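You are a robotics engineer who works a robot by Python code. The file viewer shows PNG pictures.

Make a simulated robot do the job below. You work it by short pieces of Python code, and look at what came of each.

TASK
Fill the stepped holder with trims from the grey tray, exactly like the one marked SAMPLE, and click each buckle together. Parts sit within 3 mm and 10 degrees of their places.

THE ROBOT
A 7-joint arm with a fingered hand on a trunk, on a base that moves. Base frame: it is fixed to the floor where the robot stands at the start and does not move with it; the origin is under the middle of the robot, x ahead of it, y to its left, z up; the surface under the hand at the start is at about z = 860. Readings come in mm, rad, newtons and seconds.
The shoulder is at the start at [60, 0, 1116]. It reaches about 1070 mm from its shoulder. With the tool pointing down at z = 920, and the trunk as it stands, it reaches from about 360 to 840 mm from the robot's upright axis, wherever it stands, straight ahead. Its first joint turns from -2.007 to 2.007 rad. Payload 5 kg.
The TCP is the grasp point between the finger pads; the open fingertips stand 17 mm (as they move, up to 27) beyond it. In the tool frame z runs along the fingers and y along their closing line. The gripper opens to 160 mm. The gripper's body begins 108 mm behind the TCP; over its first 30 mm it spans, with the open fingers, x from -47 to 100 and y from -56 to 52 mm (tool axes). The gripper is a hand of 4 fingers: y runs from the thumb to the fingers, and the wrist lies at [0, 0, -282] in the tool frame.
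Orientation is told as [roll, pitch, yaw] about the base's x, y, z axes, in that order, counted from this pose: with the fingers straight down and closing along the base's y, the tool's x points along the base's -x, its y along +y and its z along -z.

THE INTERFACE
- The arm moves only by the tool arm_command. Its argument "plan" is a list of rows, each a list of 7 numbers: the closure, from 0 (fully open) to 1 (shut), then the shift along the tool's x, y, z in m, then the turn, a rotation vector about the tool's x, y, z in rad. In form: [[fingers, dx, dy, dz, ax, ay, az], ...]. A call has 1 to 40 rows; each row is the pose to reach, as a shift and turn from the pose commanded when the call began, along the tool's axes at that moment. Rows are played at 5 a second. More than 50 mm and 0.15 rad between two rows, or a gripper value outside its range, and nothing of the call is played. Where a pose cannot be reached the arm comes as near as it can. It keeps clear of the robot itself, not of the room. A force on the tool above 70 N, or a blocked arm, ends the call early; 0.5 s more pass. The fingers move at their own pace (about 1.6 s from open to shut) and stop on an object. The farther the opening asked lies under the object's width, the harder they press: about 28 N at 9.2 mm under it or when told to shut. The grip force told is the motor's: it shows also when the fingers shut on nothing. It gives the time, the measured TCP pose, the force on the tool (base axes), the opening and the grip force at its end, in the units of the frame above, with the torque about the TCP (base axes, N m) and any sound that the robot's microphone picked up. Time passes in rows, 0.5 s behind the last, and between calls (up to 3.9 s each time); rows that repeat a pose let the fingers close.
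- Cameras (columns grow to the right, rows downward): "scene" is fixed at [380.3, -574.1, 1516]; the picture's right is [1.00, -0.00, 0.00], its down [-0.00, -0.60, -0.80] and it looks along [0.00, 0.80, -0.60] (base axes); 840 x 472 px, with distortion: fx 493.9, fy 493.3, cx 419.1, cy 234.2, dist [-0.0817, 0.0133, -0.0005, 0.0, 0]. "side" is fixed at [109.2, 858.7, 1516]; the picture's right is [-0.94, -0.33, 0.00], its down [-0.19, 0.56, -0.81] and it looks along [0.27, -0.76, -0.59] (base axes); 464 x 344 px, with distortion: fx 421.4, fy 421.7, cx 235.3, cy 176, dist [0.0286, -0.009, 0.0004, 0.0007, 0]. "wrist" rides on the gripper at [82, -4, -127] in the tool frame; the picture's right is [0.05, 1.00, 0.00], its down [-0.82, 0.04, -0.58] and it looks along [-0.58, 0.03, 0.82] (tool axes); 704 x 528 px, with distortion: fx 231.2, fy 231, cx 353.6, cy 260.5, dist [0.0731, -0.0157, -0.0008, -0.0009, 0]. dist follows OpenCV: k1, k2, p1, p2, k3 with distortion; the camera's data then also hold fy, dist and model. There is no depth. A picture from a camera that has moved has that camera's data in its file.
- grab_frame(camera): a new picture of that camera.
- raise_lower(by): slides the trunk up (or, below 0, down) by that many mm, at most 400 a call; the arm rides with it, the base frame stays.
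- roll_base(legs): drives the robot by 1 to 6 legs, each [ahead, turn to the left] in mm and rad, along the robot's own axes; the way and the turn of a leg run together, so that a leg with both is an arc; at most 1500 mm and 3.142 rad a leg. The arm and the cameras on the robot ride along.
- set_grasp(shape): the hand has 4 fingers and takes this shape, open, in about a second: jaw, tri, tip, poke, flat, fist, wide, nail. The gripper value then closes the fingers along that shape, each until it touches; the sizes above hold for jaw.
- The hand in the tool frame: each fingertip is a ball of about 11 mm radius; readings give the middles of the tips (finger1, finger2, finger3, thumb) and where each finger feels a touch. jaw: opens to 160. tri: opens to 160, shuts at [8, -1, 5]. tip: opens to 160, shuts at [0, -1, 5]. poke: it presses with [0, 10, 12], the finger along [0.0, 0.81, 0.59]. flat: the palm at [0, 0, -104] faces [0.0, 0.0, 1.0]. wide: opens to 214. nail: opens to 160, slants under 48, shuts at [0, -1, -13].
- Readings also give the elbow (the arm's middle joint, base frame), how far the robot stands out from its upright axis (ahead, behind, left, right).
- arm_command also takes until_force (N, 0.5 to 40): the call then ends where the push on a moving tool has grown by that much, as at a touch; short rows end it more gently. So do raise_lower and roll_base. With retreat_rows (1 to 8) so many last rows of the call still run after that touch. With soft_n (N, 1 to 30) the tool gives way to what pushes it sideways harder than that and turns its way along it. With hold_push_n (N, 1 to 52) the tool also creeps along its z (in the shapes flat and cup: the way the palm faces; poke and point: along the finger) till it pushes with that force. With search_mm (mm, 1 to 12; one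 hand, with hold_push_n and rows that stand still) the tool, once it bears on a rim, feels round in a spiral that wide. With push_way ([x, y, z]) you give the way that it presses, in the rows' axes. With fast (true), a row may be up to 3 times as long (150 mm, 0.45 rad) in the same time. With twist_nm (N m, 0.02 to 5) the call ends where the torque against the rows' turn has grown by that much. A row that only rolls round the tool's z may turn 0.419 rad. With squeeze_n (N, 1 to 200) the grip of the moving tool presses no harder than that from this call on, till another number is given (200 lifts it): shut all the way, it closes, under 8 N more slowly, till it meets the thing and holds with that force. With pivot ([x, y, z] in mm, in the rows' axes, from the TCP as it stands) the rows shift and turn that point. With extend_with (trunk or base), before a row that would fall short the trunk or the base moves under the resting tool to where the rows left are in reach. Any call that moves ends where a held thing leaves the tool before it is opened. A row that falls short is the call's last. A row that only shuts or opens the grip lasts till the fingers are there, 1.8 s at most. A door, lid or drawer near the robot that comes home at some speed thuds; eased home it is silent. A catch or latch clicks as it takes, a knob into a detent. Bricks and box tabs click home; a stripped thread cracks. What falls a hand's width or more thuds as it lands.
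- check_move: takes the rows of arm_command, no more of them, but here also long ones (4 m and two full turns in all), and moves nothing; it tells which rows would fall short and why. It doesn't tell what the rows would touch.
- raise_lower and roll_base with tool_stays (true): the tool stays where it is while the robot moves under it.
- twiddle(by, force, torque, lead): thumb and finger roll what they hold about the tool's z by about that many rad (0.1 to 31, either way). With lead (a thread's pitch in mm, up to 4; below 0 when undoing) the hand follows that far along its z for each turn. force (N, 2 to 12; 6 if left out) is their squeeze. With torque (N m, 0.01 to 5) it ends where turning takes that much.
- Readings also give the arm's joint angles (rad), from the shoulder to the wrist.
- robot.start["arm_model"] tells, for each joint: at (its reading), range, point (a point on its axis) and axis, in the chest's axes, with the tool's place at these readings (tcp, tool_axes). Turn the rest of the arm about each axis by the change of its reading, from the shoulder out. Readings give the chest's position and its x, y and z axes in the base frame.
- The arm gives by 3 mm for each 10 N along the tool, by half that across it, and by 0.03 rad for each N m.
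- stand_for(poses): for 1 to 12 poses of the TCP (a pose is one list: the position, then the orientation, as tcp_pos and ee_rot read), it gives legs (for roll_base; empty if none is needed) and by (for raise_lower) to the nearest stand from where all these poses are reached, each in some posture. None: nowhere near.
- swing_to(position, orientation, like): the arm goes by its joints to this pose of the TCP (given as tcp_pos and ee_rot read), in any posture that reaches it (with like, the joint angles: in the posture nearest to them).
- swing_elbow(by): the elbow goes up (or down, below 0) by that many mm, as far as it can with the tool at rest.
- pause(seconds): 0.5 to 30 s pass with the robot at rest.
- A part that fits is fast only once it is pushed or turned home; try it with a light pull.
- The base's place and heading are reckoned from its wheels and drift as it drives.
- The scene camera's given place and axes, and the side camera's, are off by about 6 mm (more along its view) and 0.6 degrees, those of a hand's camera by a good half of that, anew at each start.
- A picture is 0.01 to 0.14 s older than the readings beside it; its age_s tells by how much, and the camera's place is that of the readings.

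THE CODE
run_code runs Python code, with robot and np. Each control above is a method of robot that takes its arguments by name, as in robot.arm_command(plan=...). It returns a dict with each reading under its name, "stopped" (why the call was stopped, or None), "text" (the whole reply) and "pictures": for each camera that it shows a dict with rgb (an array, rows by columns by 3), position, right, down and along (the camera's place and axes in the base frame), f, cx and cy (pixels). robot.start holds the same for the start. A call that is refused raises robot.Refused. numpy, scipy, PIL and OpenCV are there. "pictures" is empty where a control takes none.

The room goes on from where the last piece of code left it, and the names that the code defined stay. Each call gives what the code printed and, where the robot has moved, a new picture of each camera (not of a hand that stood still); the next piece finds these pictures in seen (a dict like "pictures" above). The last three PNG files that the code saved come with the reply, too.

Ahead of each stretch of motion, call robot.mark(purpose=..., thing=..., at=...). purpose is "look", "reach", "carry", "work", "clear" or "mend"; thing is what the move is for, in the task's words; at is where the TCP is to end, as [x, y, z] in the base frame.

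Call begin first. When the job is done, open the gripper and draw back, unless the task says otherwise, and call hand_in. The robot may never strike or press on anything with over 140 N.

Request:
begin()

```text
The code runs in /workdir/runs/start0.
time_s: 0.0
tcp_pos: [504.3, 43.9, 1195.4]
ee_rot: [0.002, 0.0, 0.0]
wrist_force: [0.0, 0.7, 0.7]
ft_torque: [0.01, 0.0, -0.01]
width: 160.0
grip_force: 0.0
shape: jaw
fingertips: [[29.9, 89.5, 6.9], [-0.5, 89.9, 7.4], [-30.0, 90.1, 7.8], [-0.4, -91.7, 3.8]]
joint angles: [0.154, 0.035, 0.258, 1.698, -0.522, 1.689, -1.977]
elbow: [112.8, 1.3, 1502.3]
trunk travel left (down, up): [-725.0, 265.0]
robot x, y, heading: [1.0, -1.4, 0.0]
stands out: [565.0, 302.0, 345.0, 345.0]
chest position: [0.1, 0.8, 1115.0]
chest axes: [[1.0, 0.0, 0.0], [0.0, 1.0, -0.0001], [0.0, 0.0001, 1.0]]
at 0 s; pictures: scene, wrist, side
```

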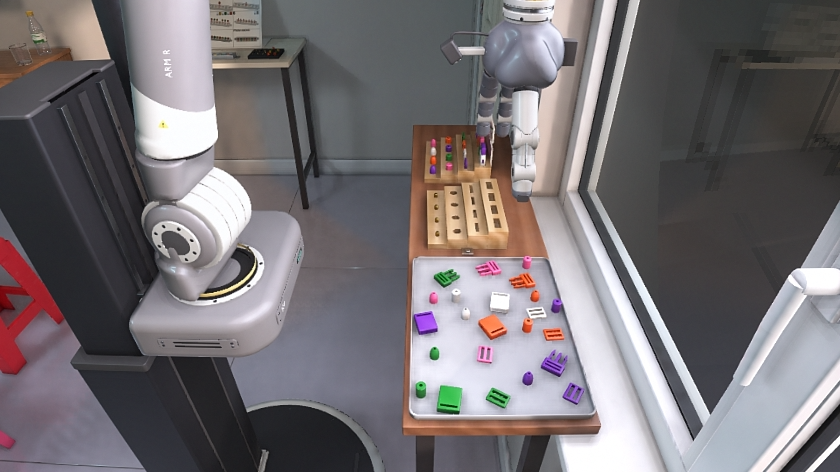

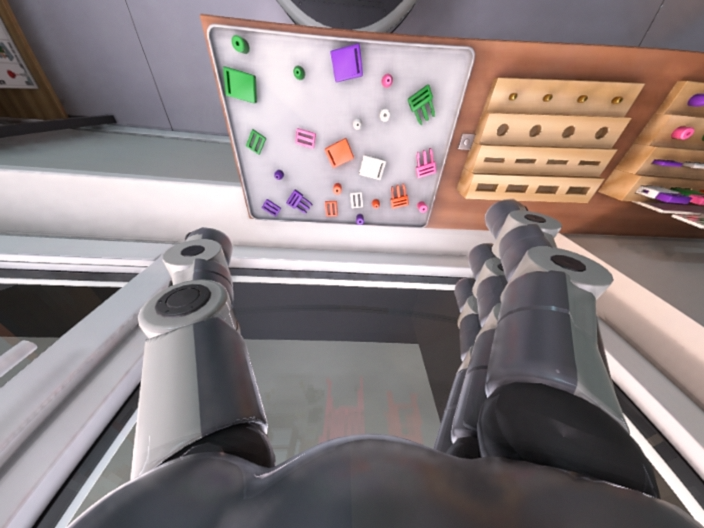

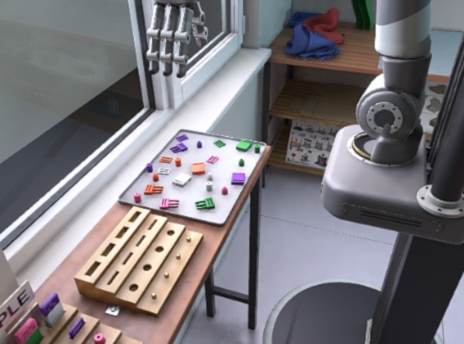

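```python
import cv2, json, os
from PIL import Image
print(robot.start.keys())
print({k:v for k,v in robot.start.items() if k not in('pictures','text')})
for k,p in robot.start['pictures'].items():
    print(k,{a:b for a,b in p.items() if a!='rgb'})
P0=robot.start['pictures']
def crop(p,box,s,name,interp=cv2.INTER_CUBIC):
    im=p['rgb'] if isinstance(p,dict) else p
    x0,y0,x1,y1=box
    c=cv2.resize(np.ascontiguousarray(im[y0:y1,x0:x1]),None,fx=s,fy=s,interpolation=interp)
    Image.fromarray(c).save(name)
crop(P0['scene'],(405,110,545,260),7,'a.png')
crop(P0['scene'],(400,250,610,430),5,'b.png')
crop(P0['side'],(0,190,230,344),5,'c.png')
print(os.getcwd(),os.listdir('.'))
```

```text
dict_keys(['stopped', 'text', 'time_s', 'tcp_pos', 'ee_rot', 'wrist_force', 'ft_torque', 'width', 'grip_force', 'shape', 'fingertips', 'joint angles', 'elbow', 'trunk travel left (down, up)', 'robot x, y, heading', 'stands out', 'chest position', 'chest axes', 'pictures', 'arm_model'])
{'stopped': None, 'time_s': 0.0, 'tcp_pos': [504.3, 43.9, 1195.4], 'ee_rot': [0.002, 0.0, 0.0], 'wrist_force': [0.0, 0.7, 0.7], 'ft_torque': [0.01, 0.0, -0.01], 'width': 160.0, 'grip_force': 0.0, 'shape': 'jaw', 'fingertips': [[29.9, 89.5, 6.9], [-0.5, 89.9, 7.4], [-30.0, 90.1, 7.8], [-0.4, -91.7, 3.8]], 'joint angles': [0.154, 0.035, 0.258, 1.698, -0.522, 1.689, -1.977], 'elbow': [112.8, 1.3, 1502.3], 'trunk travel left (down, up)': [-725.0, 265.0], 'robot x, y, heading': [1.0, -1.4, 0.0], 'stands out': [565.0, 302.0, 345.0, 345.0], 'chest position': [0.1, 0.8, 1115.0], 'chest axes': [[1.0, 0.0, 0.0], [0.0, 1.0, -0.0001], [0.0, 0.0001, 1.0]], 'arm_model': {'at': [0.15324, 0.03438, 0.25883, 1.6989, -0.52238, 1.69035, -1.97728], 'range': [[-1.95477, 1.95477], [-0.31416, 2.70526], [-2.56563, 2.56563], [0.03491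, 2.56563], [-2.86234, 2.86234], [-2.86234, 2.86234], [-3.00197, 3.00197]], 'point': [[60.0, -0.1, -99.9], [60.0, -0.1, 0.1], [63.9, -0.7, 116.1], [112.4, 2.0, 385.4], [242.2, 15.6, 404.2], [504.6, 43.7, 361.3], [504.6, 43.7, 291.3]], 'axis': [[0.0, 0.0001, -1.0], [0.1527, 0.9883, 0.0001], [0.034, -0.0053, 0.9994], [-0.1051, 0.9944, 0.0089], [0.9814, 0.1052, -0.1606], [0.3425, 0.7953, -0.5001], [0.0001, 0.0, -1.0]], 'slides': [False, False, False, False, False, False, False], 'tcp': [504.6, 43.7, 79.6], 'tool_axes': [[-1.0, 0.0001, -0.0001], [0.0001, 1.0, 0.0], [0.0001, 0.0, -1.0]]}}
scene {'position': array([ 380.3, -574.1, 1516. ]), 'right': array([ 1.    , -0.0017,  0.    ]), 'down': array([-0.001 , -0.5974, -0.8019]), 'along': array([ 0.0013,  0.8019, -0.5974]), 'f': 493.9, 'cx': 419.1, 'cy': 234.2, 'fy': 493.3, 'dist': array([-0.0817,  0.0133, -0.0005,  0.    ,  0.    ]), 'model': 'radial', 'age_s': 0.124}
wrist {'position': array([ 422.9,   40.8, 1322.8]), 'right': array([-5.070e-02,  9.987e-01,  2.000e-04]), 'down': array([0.816 , 0.0414, 0.5766]), 'along': array([ 0.5759,  0.0293, -0.817 ]), 'f': 231.2, 'cx': 353.6, 'cy': 260.5, 'fy': 231.0, 'dist': array([ 0.0731, -0.0157, -0.0008, -0.0009,  0.    ]), 'model': 'radial', 'age_s': 0.109}
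side {'position': array([ 109.2,  858.7, 1516. ]), 'right': array([-0.9441, -0.3296,  0.    ]), 'down': array([-0.1941,  0.556 , -0.8082]), 'along': array([ 0.2664, -0.7631, -0.5889]), 'f': 421.4, 'cx': 235.3, 'cy': 176.0, 'fy': 421.7, 'dist': array([ 0.0286, -0.009 ,  0.0004,  0.0007,  0.    ]), 'model': 'radial', 'age_s': 0.111}
/workdir/runs/start0 ['now.json', '.link', '.new', 'a.png', '.mark', 'c.png', '.shown', 'printed.txt', 'pics', 'b.png']
at 0 s; pictures: a.png, b.png, c.png
```

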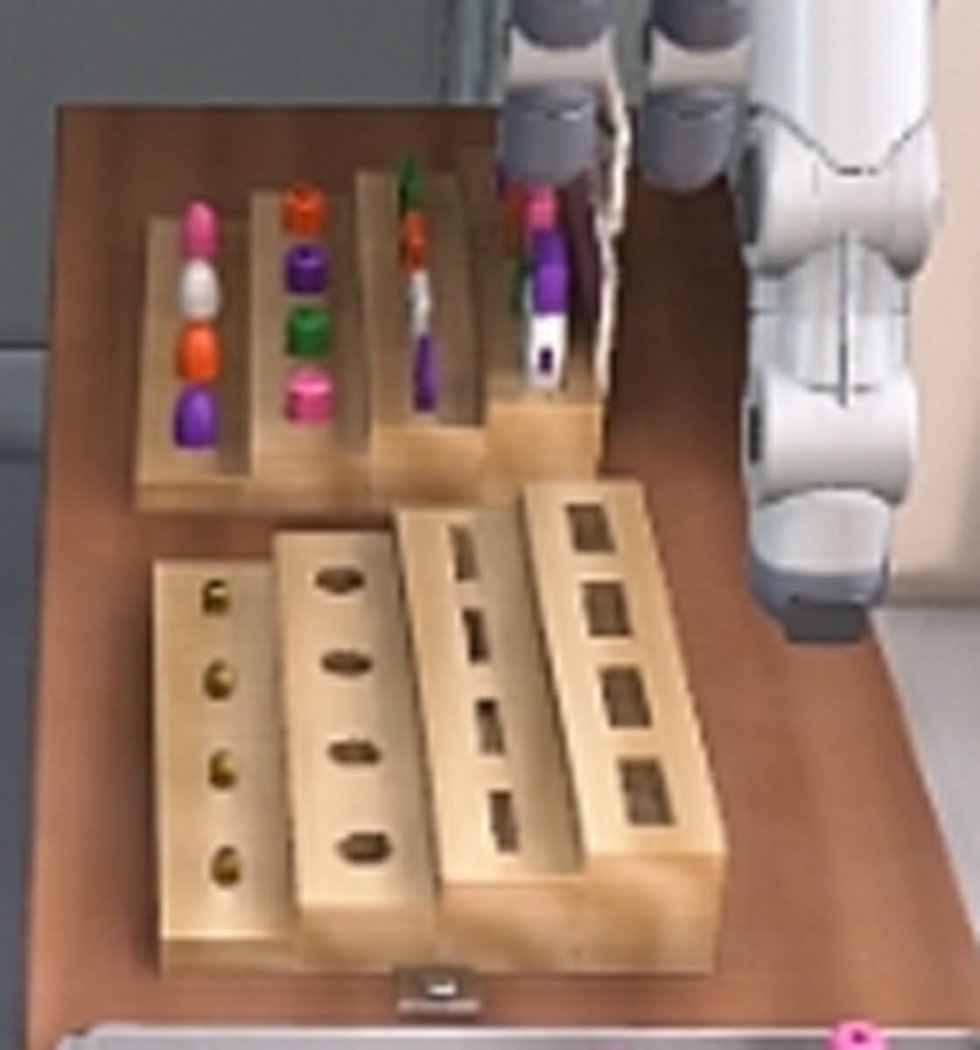

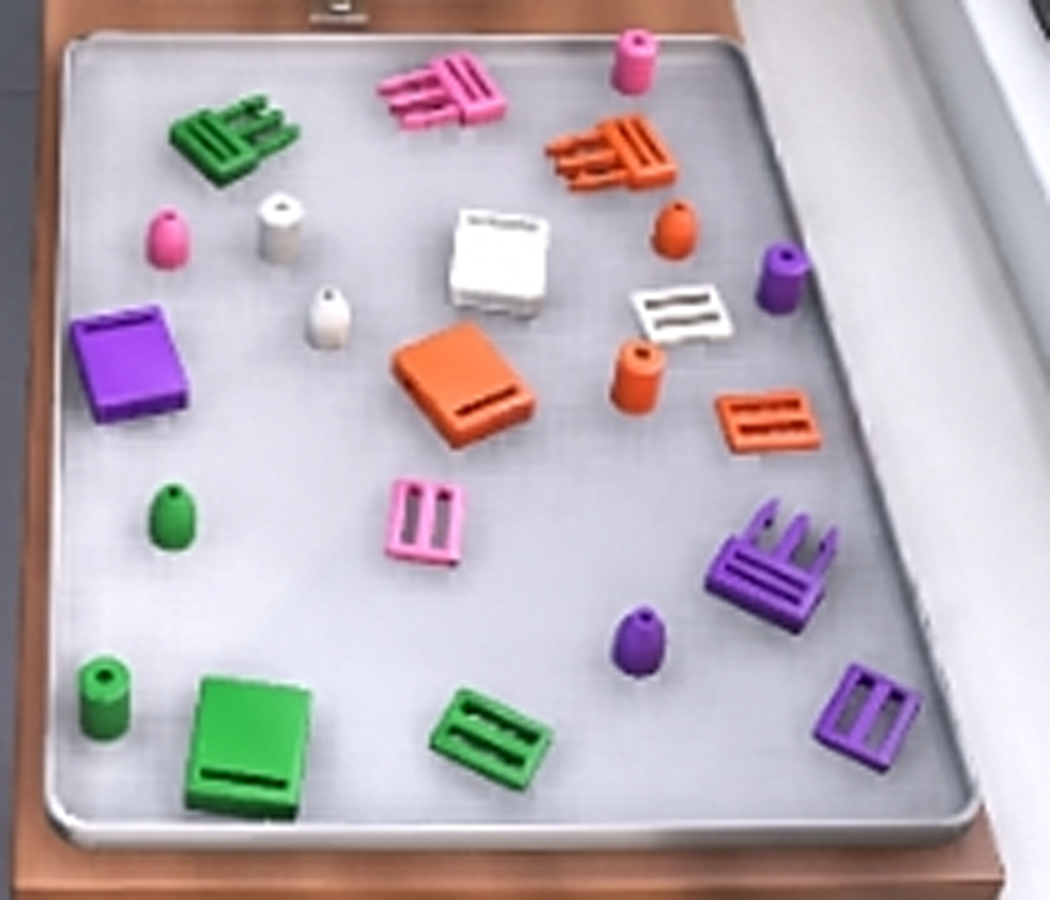

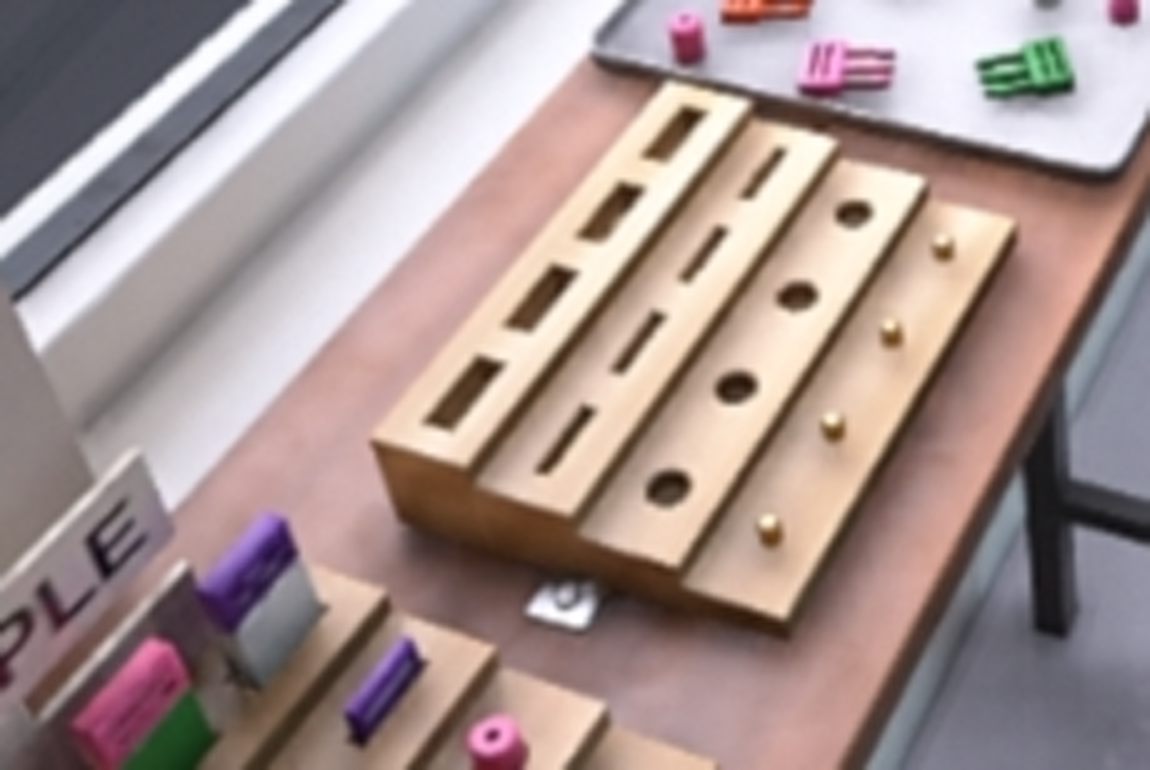

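```python
def avg(cam,n=6):
    fs=[]
    for i in range(n):
        r=robot.grab_frame(camera=cam)
        p=r['pictures'][cam] if 'pictures' in r else r
        fs.append(p['rgb'].astype(np.float32))
    q=dict(p); q['rgb']=np.clip(np.mean(fs,0)+0.5,0,255).astype(np.uint8); q['std']=np.std(fs,0).mean()
    return q
W0=avg('wrist');S0=avg('scene');D0=avg('side')
print(W0['std'],S0['std'],D0['std'])
print({a:b for a,b in W0.items() if a!='rgb'})
crop(W0,(450,60,704,240),5,'a.png')
crop(W0,(195,10,485,235),4,'b.png')
crop(D0,(0,270,130,344),9,'c.png')
```

```text
5.538924 0.66095334 0.66007143
{'position': array([ 422.9,   40.8, 1322.8]), 'right': array([-5.070e-02,  9.987e-01,  2.000e-04]), 'down': array([0.816 , 0.0414, 0.5766]), 'along': array([ 0.5759,  0.0293, -0.817 ]), 'f': 231.2, 'cx': 353.6, 'cy': 260.5, 'fy': 231.0, 'dist': array([ 0.0731, -0.0157, -0.0008, -0.0009,  0.    ]), 'model': 'radial', 'age_s': 0.109, 'std': np.float32(5.538924)}
at 0 s; pictures: a.png, b.png, c.png
```

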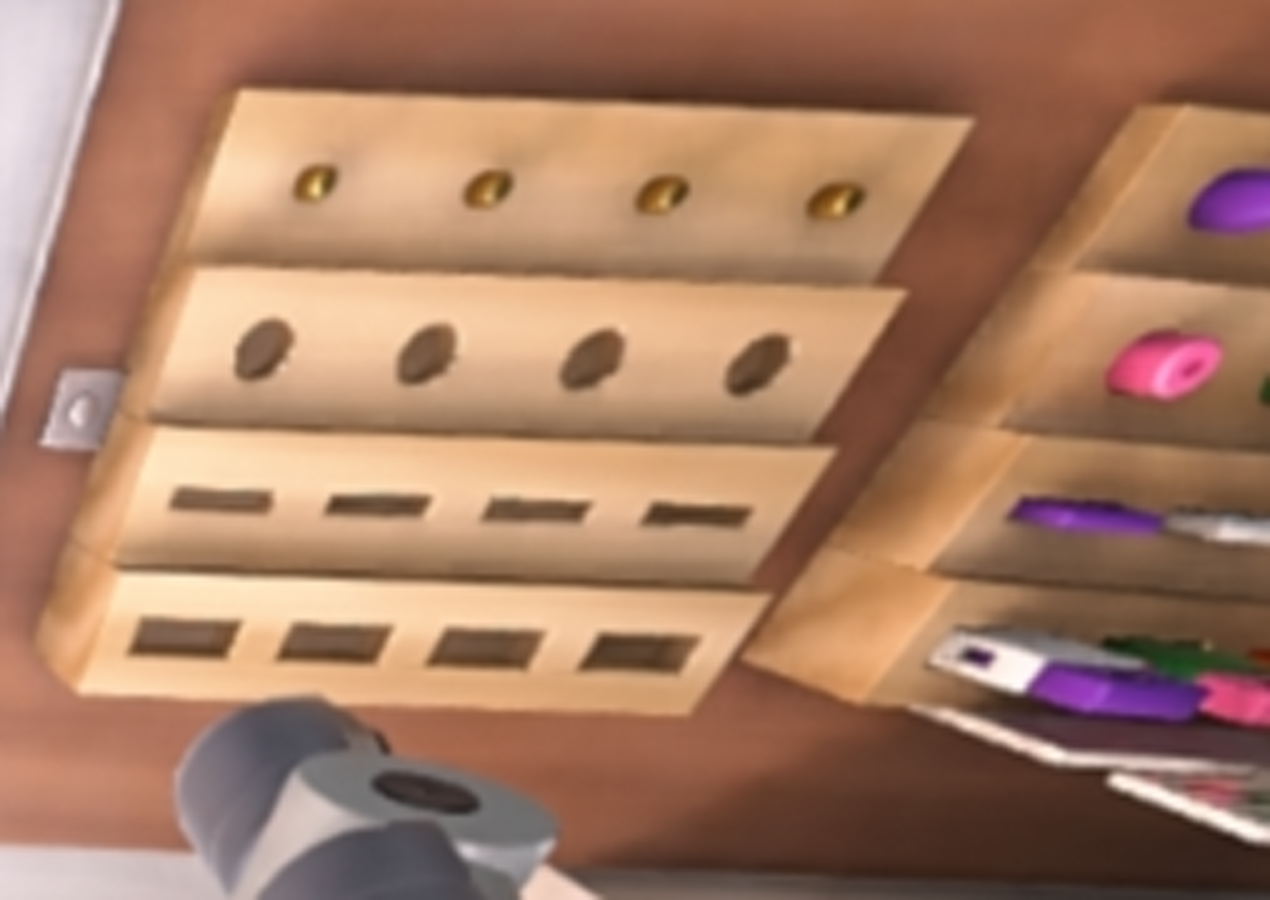

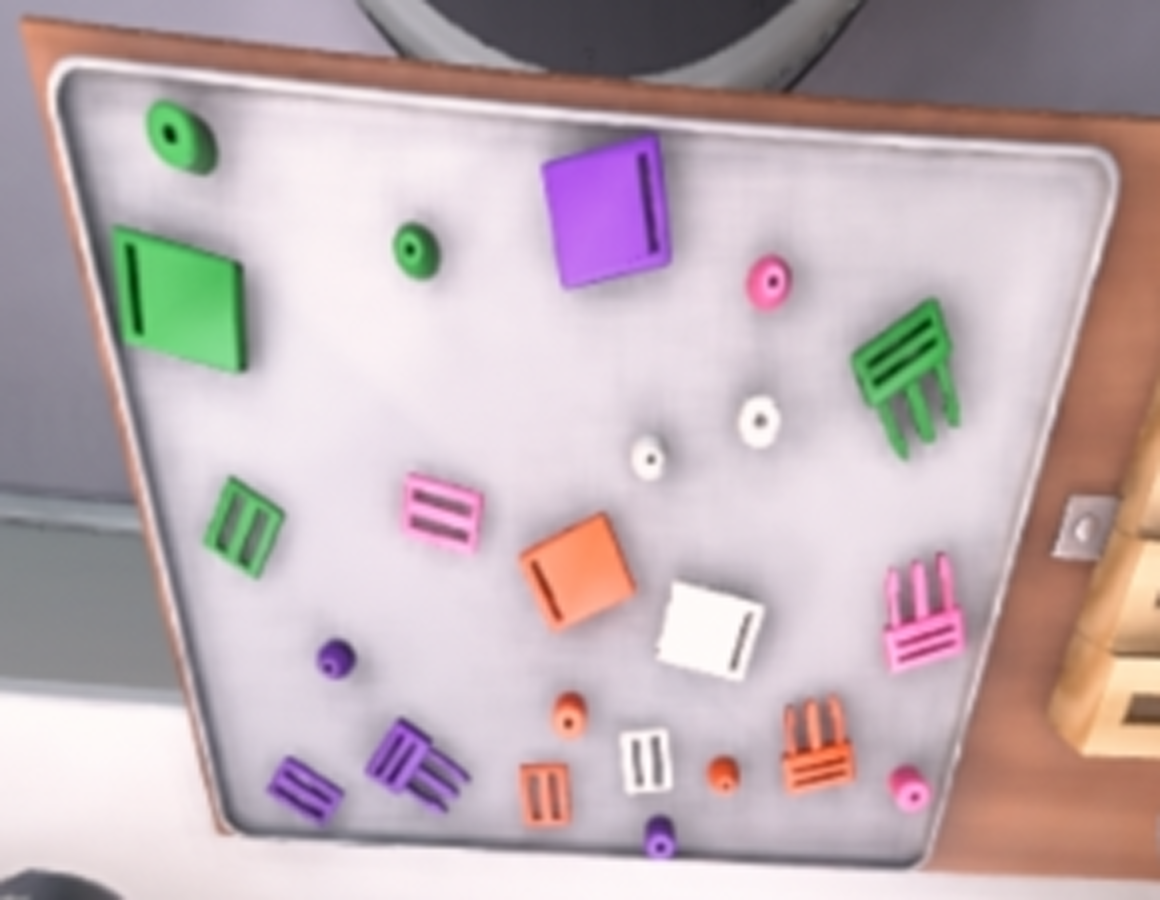

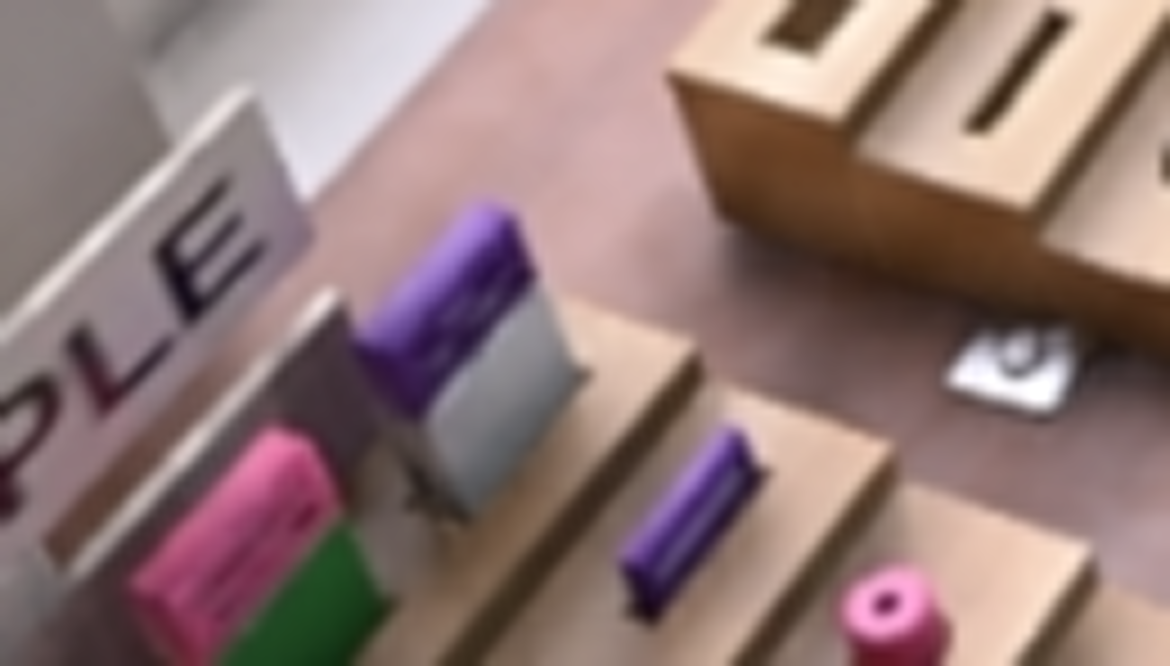

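```python
from scipy.spatial.transform import Rotation as Rot
from scipy.optimize import least_squares
def camRt(p):
    R=np.array([p['right'],p['down'],p['along']],float)
    U,_,Vt=np.linalg.svd(R);R=U@Vt
    return R,np.array(p['position'],float)
def proj(p,X):
    R,c=camRt(p);X=np.asarray(X,float);sh=X.shape[:-1]
    Y=(X.reshape(-1,3)-c)@R.T
    x=Y[:,0]/Y[:,2];y=Y[:,1]/Y[:,2];k1,k2,p1,p2,k3=p['dist'];r2=x*x+y*y
    d=1+k1*r2+k2*r2*r2+k3*r2**3
    xd=x*d+2*p1*x*y+p2*(r2+2*x*x);yd=y*d+p1*(r2+2*y*y)+2*p2*x*y
    return np.stack([p['f']*xd+p['cx'],p['fy']*yd+p['cy']],-1).reshape(sh+(2,))
def ray(p,uv):
    R,c=camRt(p);uv=np.asarray(uv,float);sh=uv.shape[:-1];uv=uv.reshape(-1,2)
    xd=(uv[:,0]-p['cx'])/p['f'];yd=(uv[:,1]-p['cy'])/p['fy'];x=xd.copy();y=yd.copy();k1,k2,p1,p2,k3=p['dist']
    for i in range(30):
        r2=x*x+y*y;d=1+k1*r2+k2*r2*r2+k3*r2**3
        x=(xd-(2*p1*x*y+p2*(r2+2*x*x)))/d;y=(yd-(p1*(r2+2*y*y)+2*p2*x*y))/d
    v=np.stack([x,y,np.ones_like(x)],-1)@R
    v/=np.linalg.norm(v,axis=1)[:,None]
    return c,v.reshape(sh+(3,))
def onz(p,uv,z):
    c,v=ray(p,uv);t=(z-c[2])/v[...,2]
    return c+v*t[...,None]
def tri(obs):
    A=np.zeros((3,3));b=np.zeros(3)
    for p,uv in obs:
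        c,v=ray(p,uv);M=np.eye(3)-np.outer(v,v);A+=M;b+=M@c
    X=np.linalg.solve(A,b)
    return X,[np.round(proj(p,X)-uv,1) for p,uv in obs]
def un(box0,s,uv): # zoomed crop px -> original px
    return np.array(box0,float)+(np.array(uv,float)+0.5)/s-0.5
np.set_printoptions(precision=2,suppress=True,linewidth=160)
s=lambda *uv:(S0,un((405,110),7,uv)); w=lambda *uv:(W0,un((450,60),5,uv)); d=lambda *uv:(D0,un((0,190),5,uv))
pts={
's1 front -y':[s(160,939),w(238,88),d(1016,217)],
's1 front +y':[s(154,562),w(975,118),d(789,618)],
's2 front -y':[s(298,906),w(190,266),d(926,178)],
's2 front +y':[s(274,534),w(908,290),d(679,569)],
's3 front -y':[s(441,881),w(153,421),d(838,140)],
's3 front +y':[s(394,508),w(837,448),d(575,518)],
's4 front -y':[s(584,853),w(113,568),d(752,100)],
's4 front +y':[s(521,483),w(771,594),d(468,468)],
's4 back -y':[s(726,851),w(78,692),d(668,83)],
's4 back +y':[s(640,482),w(689,714),d(372,440)],
'h1':[s(364,847),w(264,349),d(854,213)],
'h2':[s(354,752),w(427,354),d(797,296)],
'h3':[s(346,662),w(591,359),d(735,387)],
'h4':[s(339,579),w(757,364),d(668,487)],
'sl1':[s(504,820),w(221,499),d(762,173)],
'sl2':[s(489,726),w(378,504),d(703,254)],
'sl3':[s(475,635),w(536,510),d(637,342)],
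'sl4':[s(462,552),w(696,515),d(566,439)],
'p1':[s(645,792),w(185,638),d(675,134)],
'p2':[s(626,697),w(333,643),d(611,212)],
'p3':[s(607,609),w(485,648),d(541,298)],
'p4':[s(590,528),w(638,653),d(464,393)],
'pin1':[s(226,865),w(315,184),d(943,246)],
'pin4':[s(215,597),w(836,200),d(769,528)],
}
for k,o in pts.items():
    X,e=tri(o);print(k,X,e)
```

```text
s1 front -y [398.13 250.86 875.64] [array([-0.5,  0.2]), array([ 0.1, -0.5]), array([-0.8, -0.2])]
s1 front +y [398.25 465.75 875.65] [array([-0.9,  0.7]), array([ 1.2, -1.9]), array([-2.5, -0.8])]
s2 front -y [439.91 250.8  886.64] [array([-0.3,  0.8]), array([ 1.1, -0.6]), array([-0.6, -0.5])]
s2 front +y [440.21 466.81 886.63] [array([-0.9,  0.6]), array([ 0.7, -1.5]), array([-2.4, -0.8])]
s3 front -y [481.5 250.8 896.4] [array([-0.7,  0.7]), array([0.5, 0.2]), array([-0.6, -0.4])]
s3 front +y [481.79 466.   897.33] [array([-0.9,  0.8]), array([ 0.8, -1.6]), array([-2.5, -1. ])]
s4 front -y [523.55 249.57 907.12] [array([-0.6,  0.9]), array([ 0.8, -0.2]), array([-0.7, -0.6])]
s4 front +y [524.8  465.58 907.58] [array([-1.1,  0.8]), array([ 0.3, -1.1]), array([-2.5, -1.1])]
s4 back -y [565.79 251.52 906.97] [array([-0.8,  0.6]), array([ 0.2, -0.5]), array([-1.2, -0.6])]
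s4 back +y [566.17 465.69 907.61] [array([-1.2,  0.9]), array([ 0.3, -1. ]), array([-2.6, -1.3])]
h1 [460.77 281.6  886.81] [array([-0.7,  0.5]), array([ 0.3, -0.7]), array([-1.2, -0.5])]
h2 [460.99 333.11 886.64] [array([-0.6,  0.5]), array([ 0.4, -0.7]), array([-1.2, -0.5])]
h3 [461.28 384.64 886.77] [array([-0.7,  0.7]), array([ 0.7, -0.7]), array([-1.3, -0.6])]
h4 [461.46 436.   886.95] [array([-0.8,  0.7]), array([ 0.8, -0.8]), array([-1.7, -0.7])]
sl1 [503.17 281.35 896.98] [array([-0.7,  0.6]), array([ 0.3, -0.2]), array([-0.9, -0.5])]
sl2 [503.17 332.87 896.8 ] [array([-0.8,  0.5]), array([ 0.2, -0.4]), array([-1.2, -0.5])]
sl3 [503.35 384.52 897.41] [array([-0.7,  0.7]), array([ 0.6, -0.7]), array([-1.4, -0.7])]
sl4 [503.27 435.87 897.79] [array([-0.8,  0.8]), array([ 0.8, -0.9]), array([-1.8, -0.8])]
p1 [545.17 281.23 907.53] [array([-0.9,  0.6]), array([ 0.1, -0.6]), array([-1.3, -0.7])]
p2 [545.52 332.5  907.58] [array([-0.9,  0.7]), array([ 0.3, -0.5]), array([-1.5, -0.8])]
p3 [545.65 384.15 907.68] [array([-0.9,  0.7]), array([ 0.4, -0.6]), array([-1.6, -0.8])]
p4 [545.9  435.75 907.53] [array([-0.9,  0.7]), array([ 0.3, -0.7]), array([-1.9, -0.9])]
pin1 [419.05 281.46 880.22] [array([-0.5,  0.4]), array([ 0.5, -0.9]), array([-1. , -0.3])]
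pin4 [419.56 436.1  880.19] [array([-0.6,  0.5]), array([ 0.8, -0.9]), array([-1.4, -0.5])]
at 0 s; pictures: none, as the robot has not moved
```

```python
def ortho(p,xr,yr,z,res=0.25,grid=None):
    # top view: image right = +x, image up = +y
    xs=np.arange(xr[0],xr[1],res);ys=np.arange(yr[1],yr[0],-res)
    X,Y=np.meshgrid(xs,ys);uv=proj(p,np.stack([X,Y,np.full_like(X,z)],-1)).astype(np.float32)
    im=cv2.remap(p['rgb'],uv[...,0],uv[...,1],cv2.INTER_CUBIC)
    if grid:
        for gx in np.arange(np.ceil(xr[0]/grid)*grid,xr[1],grid):
            u=int(round((gx-xr[0])/res));cv2.line(im,(u,0),(u,8),(0,0,255),1);cv2.putText(im,str(int(gx)),(u-14,20),0,0.4,(0,0,255),1)
            for gy in np.arange(np.ceil(yr[0]/grid)*grid,yr[1],grid):
                v=int(round((yr[1]-gy)/res));cv2.drawMarker(im,(u,v),(0,0,255),cv2.MARKER_CROSS,5,1)
        for gy in np.arange(np.ceil(yr[0]/grid)*grid,yr[1],grid):
            v=int(round((yr[1]-gy)/res));cv2.putText(im,str(int(gy)),(2,v+4),0,0.4,(0,0,255),1)
    return im
def save(im,n): Image.fromarray(im).save(n)
save(ortho(S0,(350,660),(-140,240),868,0.33,20),'a.png')
save(ortho(W0,(350,660),(-140,240),868,0.33,20),'b.png')
s2=lambda *uv:(S0,un((400,250),5,uv)); w2=lambda *uv:(W0,un((195,10),4,uv))
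for k,o in {'gcyl':[s2(104,676),w2(170,133)],'gbell':[s2(174,491),w2(409,249)],'pbell':[s2(169,215),w2(773,282)],'wcyl':[s2(281,206),w2(760,421)],'wbell':[s2(328,293),w2(651,459)],
 'ocyl':[s2(642,352),w2(569,722)],'obell':[s2(678,206),w2(727,783)],'vbell':[s2(646,612),w2(329,666)],'vcyl':[s2(788,255),w2(661,847)],'pcyl':[s2(639,41),w2(914,797)],
 'pslid':[s2(427,520),w2(443,513)],'gslid':[s2(492,736),w2(245,527)],'vslid':[s2(868,715),w2(305,790)],'oslid':[s2(768,419),w2(545,795)],'wslid':[s2(682,311),w2(646,761)],
 'gsock c':[s2(204,676),w2(241,263)],'gsock c2':[s2(312,687),w2(245,372)],'vsock c':[s2(160,305),w2(669,262)],'vsock c2':[s2(72,316),w2(657,137)]}.items():
    print(k,*tri(o))
```

```text
gcyl [ 382.69 -115.85  890.1 ] [array([-0.2, -0. ]), array([0.1, 0.4])]
gbell [405.89 -40.8  886.83] [array([-0.2, -0. ]), array([0. , 0.3])]
pbell [407.54  90.07 886.89] [array([-0.1, -0. ]), array([-0. ,  0.2])]
wcyl [448.55  90.52 890.85] [array([-0.2,  0. ]), array([-0. ,  0.3])]
wbell [463.05  49.04 887.46] [array([-0.1,  0. ]), array([-0. ,  0.2])]
ocyl [568.88  16.9  890.06] [array([-0.4,  0.1]), array([0. , 0.4])]
obell [596.54  94.7  885.75] [array([-0.4,  0.1]), array([-0. ,  0.4])]
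vbell [551.35 -91.52 887.4 ] [array([-0.6,  0.1]), array([0.1, 0.6])]
vcyl [630.5   64.28 889.73] [array([-0.4,  0.2]), array([0. , 0.4])]
pcyl [597.8  186.59 889.79] [array([-0.3,  0.1]), array([-0. ,  0.3])]
pslid [489.92 -38.75 869.02] [array([-0.5,  0. ]), array([0. , 0.6])]
gslid [ 500.96 -123.74  869.36] [array([-0.6,  0.1]), array([0.1, 0.6])]
vslid [ 618.84 -118.24  869.39] [array([-0.6,  0.2]), array([0. , 0.5])]
oslid [613.69   3.69 869.9 ] [array([-0.3,  0.1]), array([0. , 0.2])]
wslid [592.66  54.58 871.42] [array([-0.4,  0.1]), array([-0. ,  0.3])]
gsock c [ 413.68 -104.76  874.81] [array([-0.3, -0. ]), array([0. , 0.4])]
gsock c2 [ 446.35 -109.94  876.01] [array([-0.5,  0. ]), array([0.1, 0.7])]
vsock c [403.53  52.17 878.5 ] [array([-0.1, -0. ]), array([-0. ,  0.2])]
vsock c2 [372.    45.7  879.62] [array([-0.1, -0. ]), array([-0. ,  0.3])]
at 0 s; pictures: a.png, b.png
```

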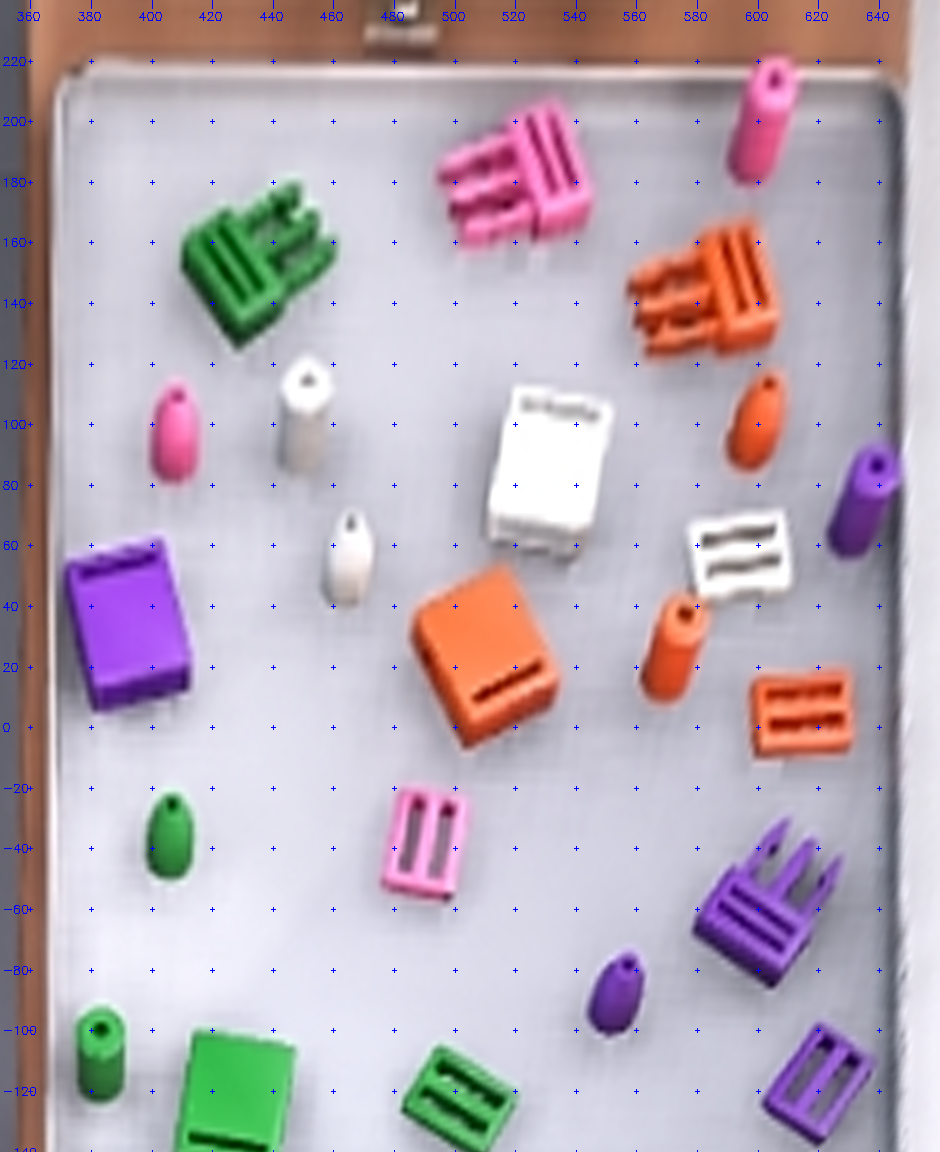

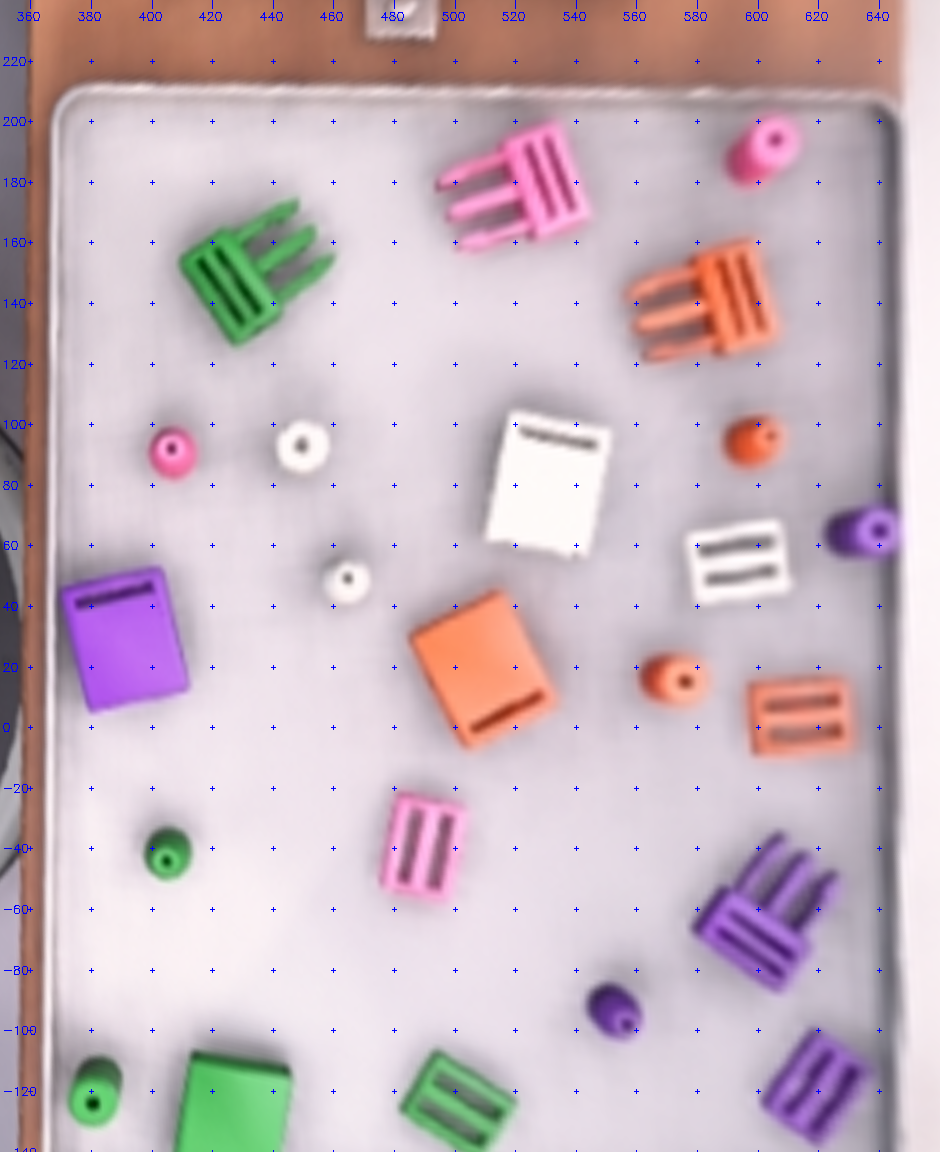

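```python
crop(S0,(430,0,590,210),5,'a.png')
crop(D0,(130,0,230,90),10,'b.png')
crop(W0,(120,180,640,470),2.4,'c.png')
print(robot.start['text'])
print([a for a in dir(robot) if not a.startswith('_')])
```

```text
time_s: 0.0
tcp_pos: [504.3, 43.9, 1195.4]
ee_rot: [0.002, 0.0, 0.0]
wrist_force: [0.0, 0.7, 0.7]
ft_torque: [0.01, 0.0, -0.01]
width: 160.0
grip_force: 0.0
shape: jaw
fingertips: [[29.9, 89.5, 6.9], [-0.5, 89.9, 7.4], [-30.0, 90.1, 7.8], [-0.4, -91.7, 3.8]]
joint angles: [0.154, 0.035, 0.258, 1.698, -0.522, 1.689, -1.977]
elbow: [112.8, 1.3, 1502.3]
trunk travel left (down, up): [-725.0, 265.0]
robot x, y, heading: [1.0, -1.4, 0.0]
stands out: [565.0, 302.0, 345.0, 345.0]
chest position: [0.1, 0.8, 1115.0]
chest axes: [[1.0, 0.0, 0.0], [0.0, 1.0, -0.0001], [0.0, 0.0001, 1.0]]
['Refused', 'start']
at 0 s; pictures: a.png, b.png, c.png
```

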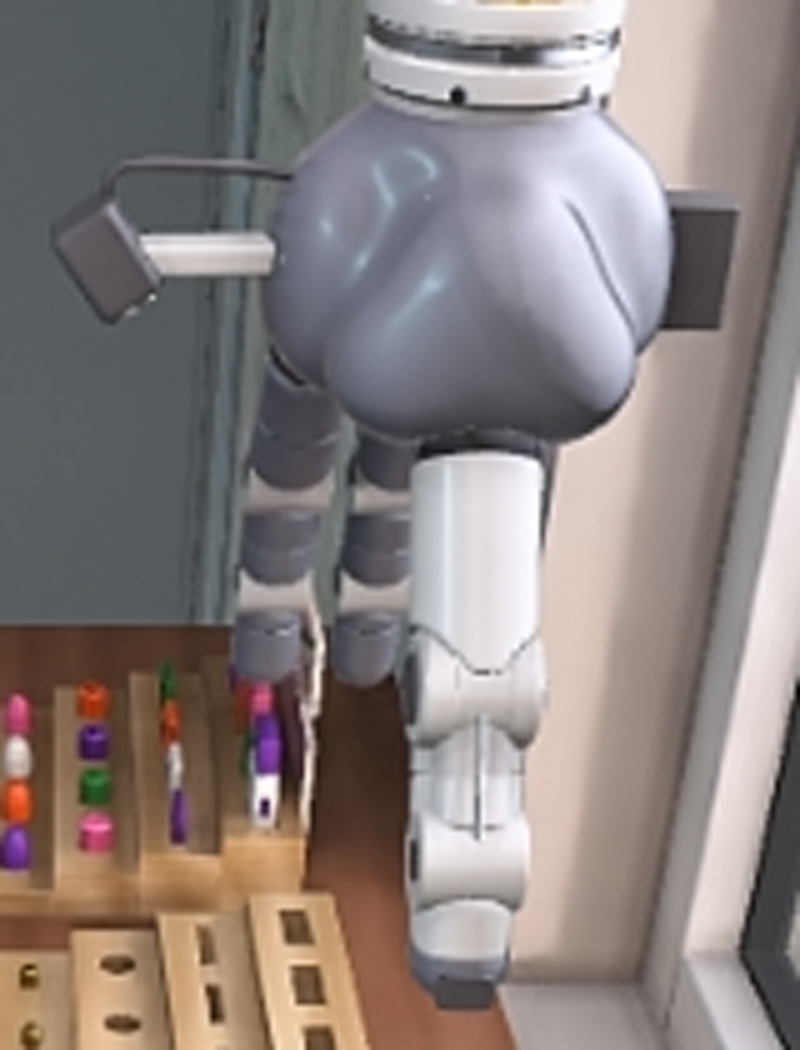

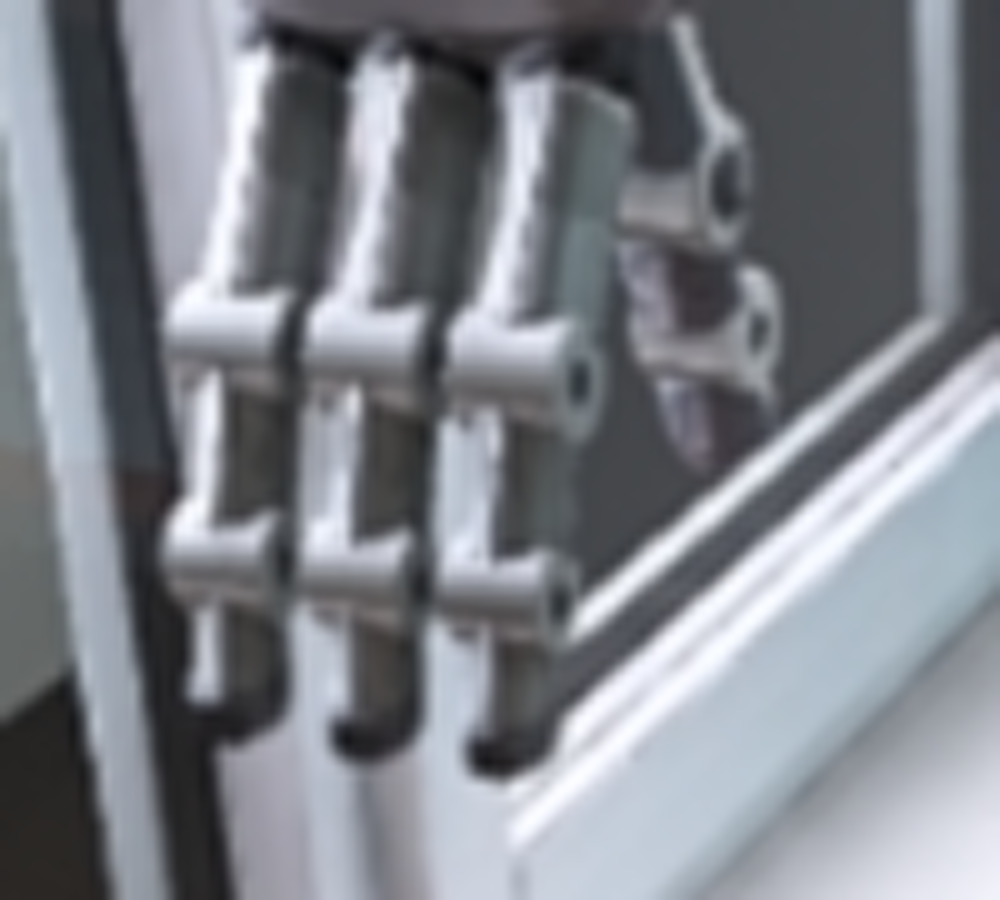

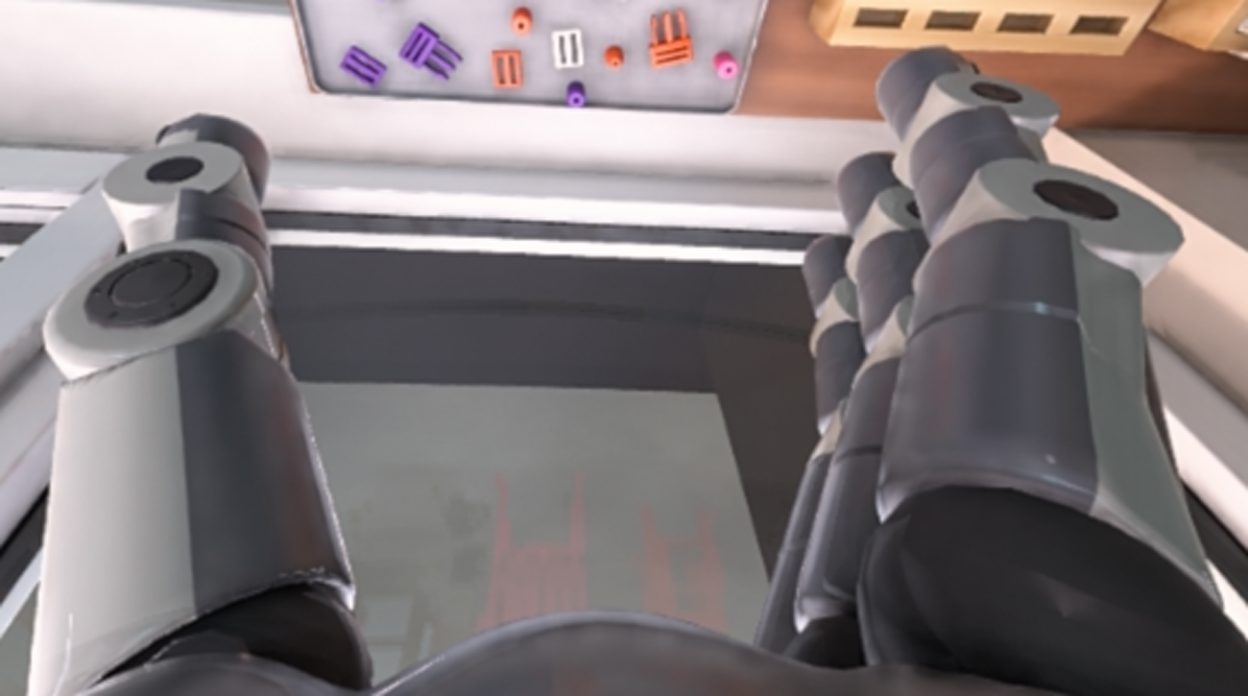

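```python
robot.mark(purpose='reach',thing='first trim in the grey tray',at=[504,44,1195])
r=robot.set_grasp(shape='tip')
print(r['text'])
```

```text
time_s: 0.9
tcp_pos: [504.3, 43.9, 1195.4]
ee_rot: [0.002, 0.0, 0.0]
wrist_force: [0.6, -0.1, -0.6]
ft_torque: [0.02, 0.01, -0.01]
width: 160.0
grip_force: 0.0
shape: tip
fingertips: [[29.8, 123.2, -14.7], [-0.5, 89.9, 7.4], [-30.1, 123.2, -14.5], [0.0, -93.4, 4.4]]
joint angles: [0.154, 0.035, 0.258, 1.698, -0.522, 1.689, -1.977]
elbow: [112.8, 1.3, 1502.3]
trunk travel left (down, up): [-725.0, 265.0]
robot x, y, heading: [1.0, -1.4, 0.0]
stands out: [565.0, 302.0, 345.0, 345.0]
chest position: [0.2, 0.8, 1115.0]
chest axes: [[1.0, 0.0, 0.0], [0.0, 1.0, -0.0001], [0.0, 0.0001, 1.0]]
at 1 s; pictures: scene, wrist, side
```

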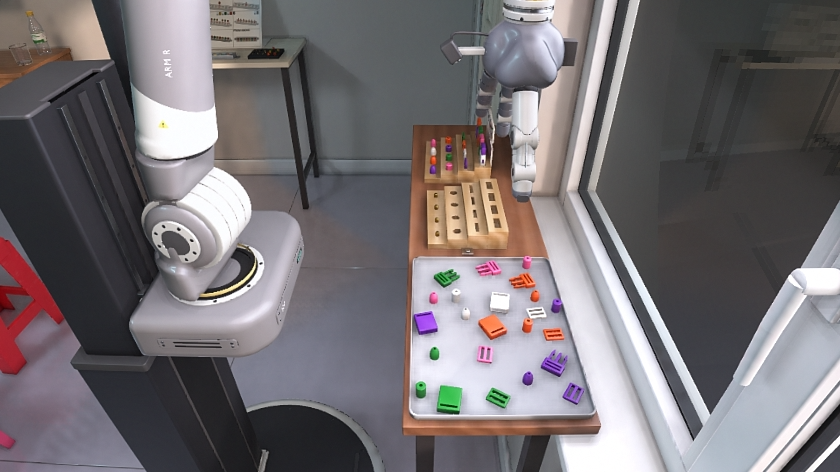

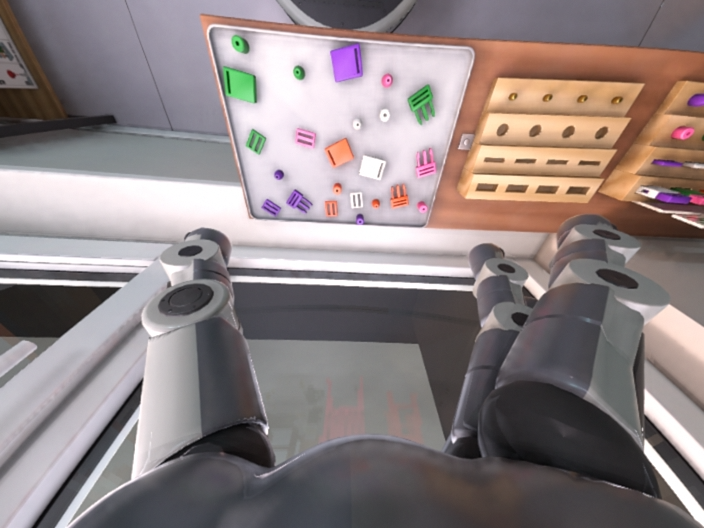

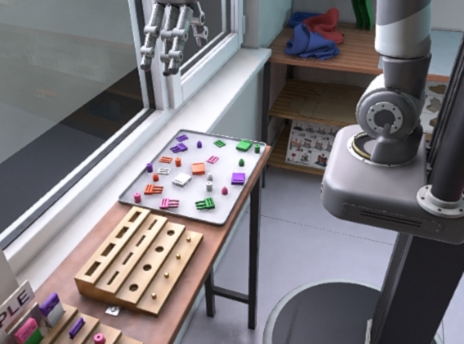

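```python
S1=avg('scene',8);W1=avg('wrist',8);D1=avg('side',8)
crop(S1,(455,110,505,180),14,'a.png',cv2.INTER_LANCZOS4)
crop(W1,(620,150,704,240),12,'b.png',cv2.INTER_LANCZOS4)
# holder rectified at step heights
a=ortho(W1,(480,580),(245,470),907.5,0.2,10); b=ortho(D1,(480,580),(245,470),907.5,0.2,10)
save(np.hstack([a,b]),'c.png')
```

```text
at 1 s; pictures: a.png, b.png, c.png
```

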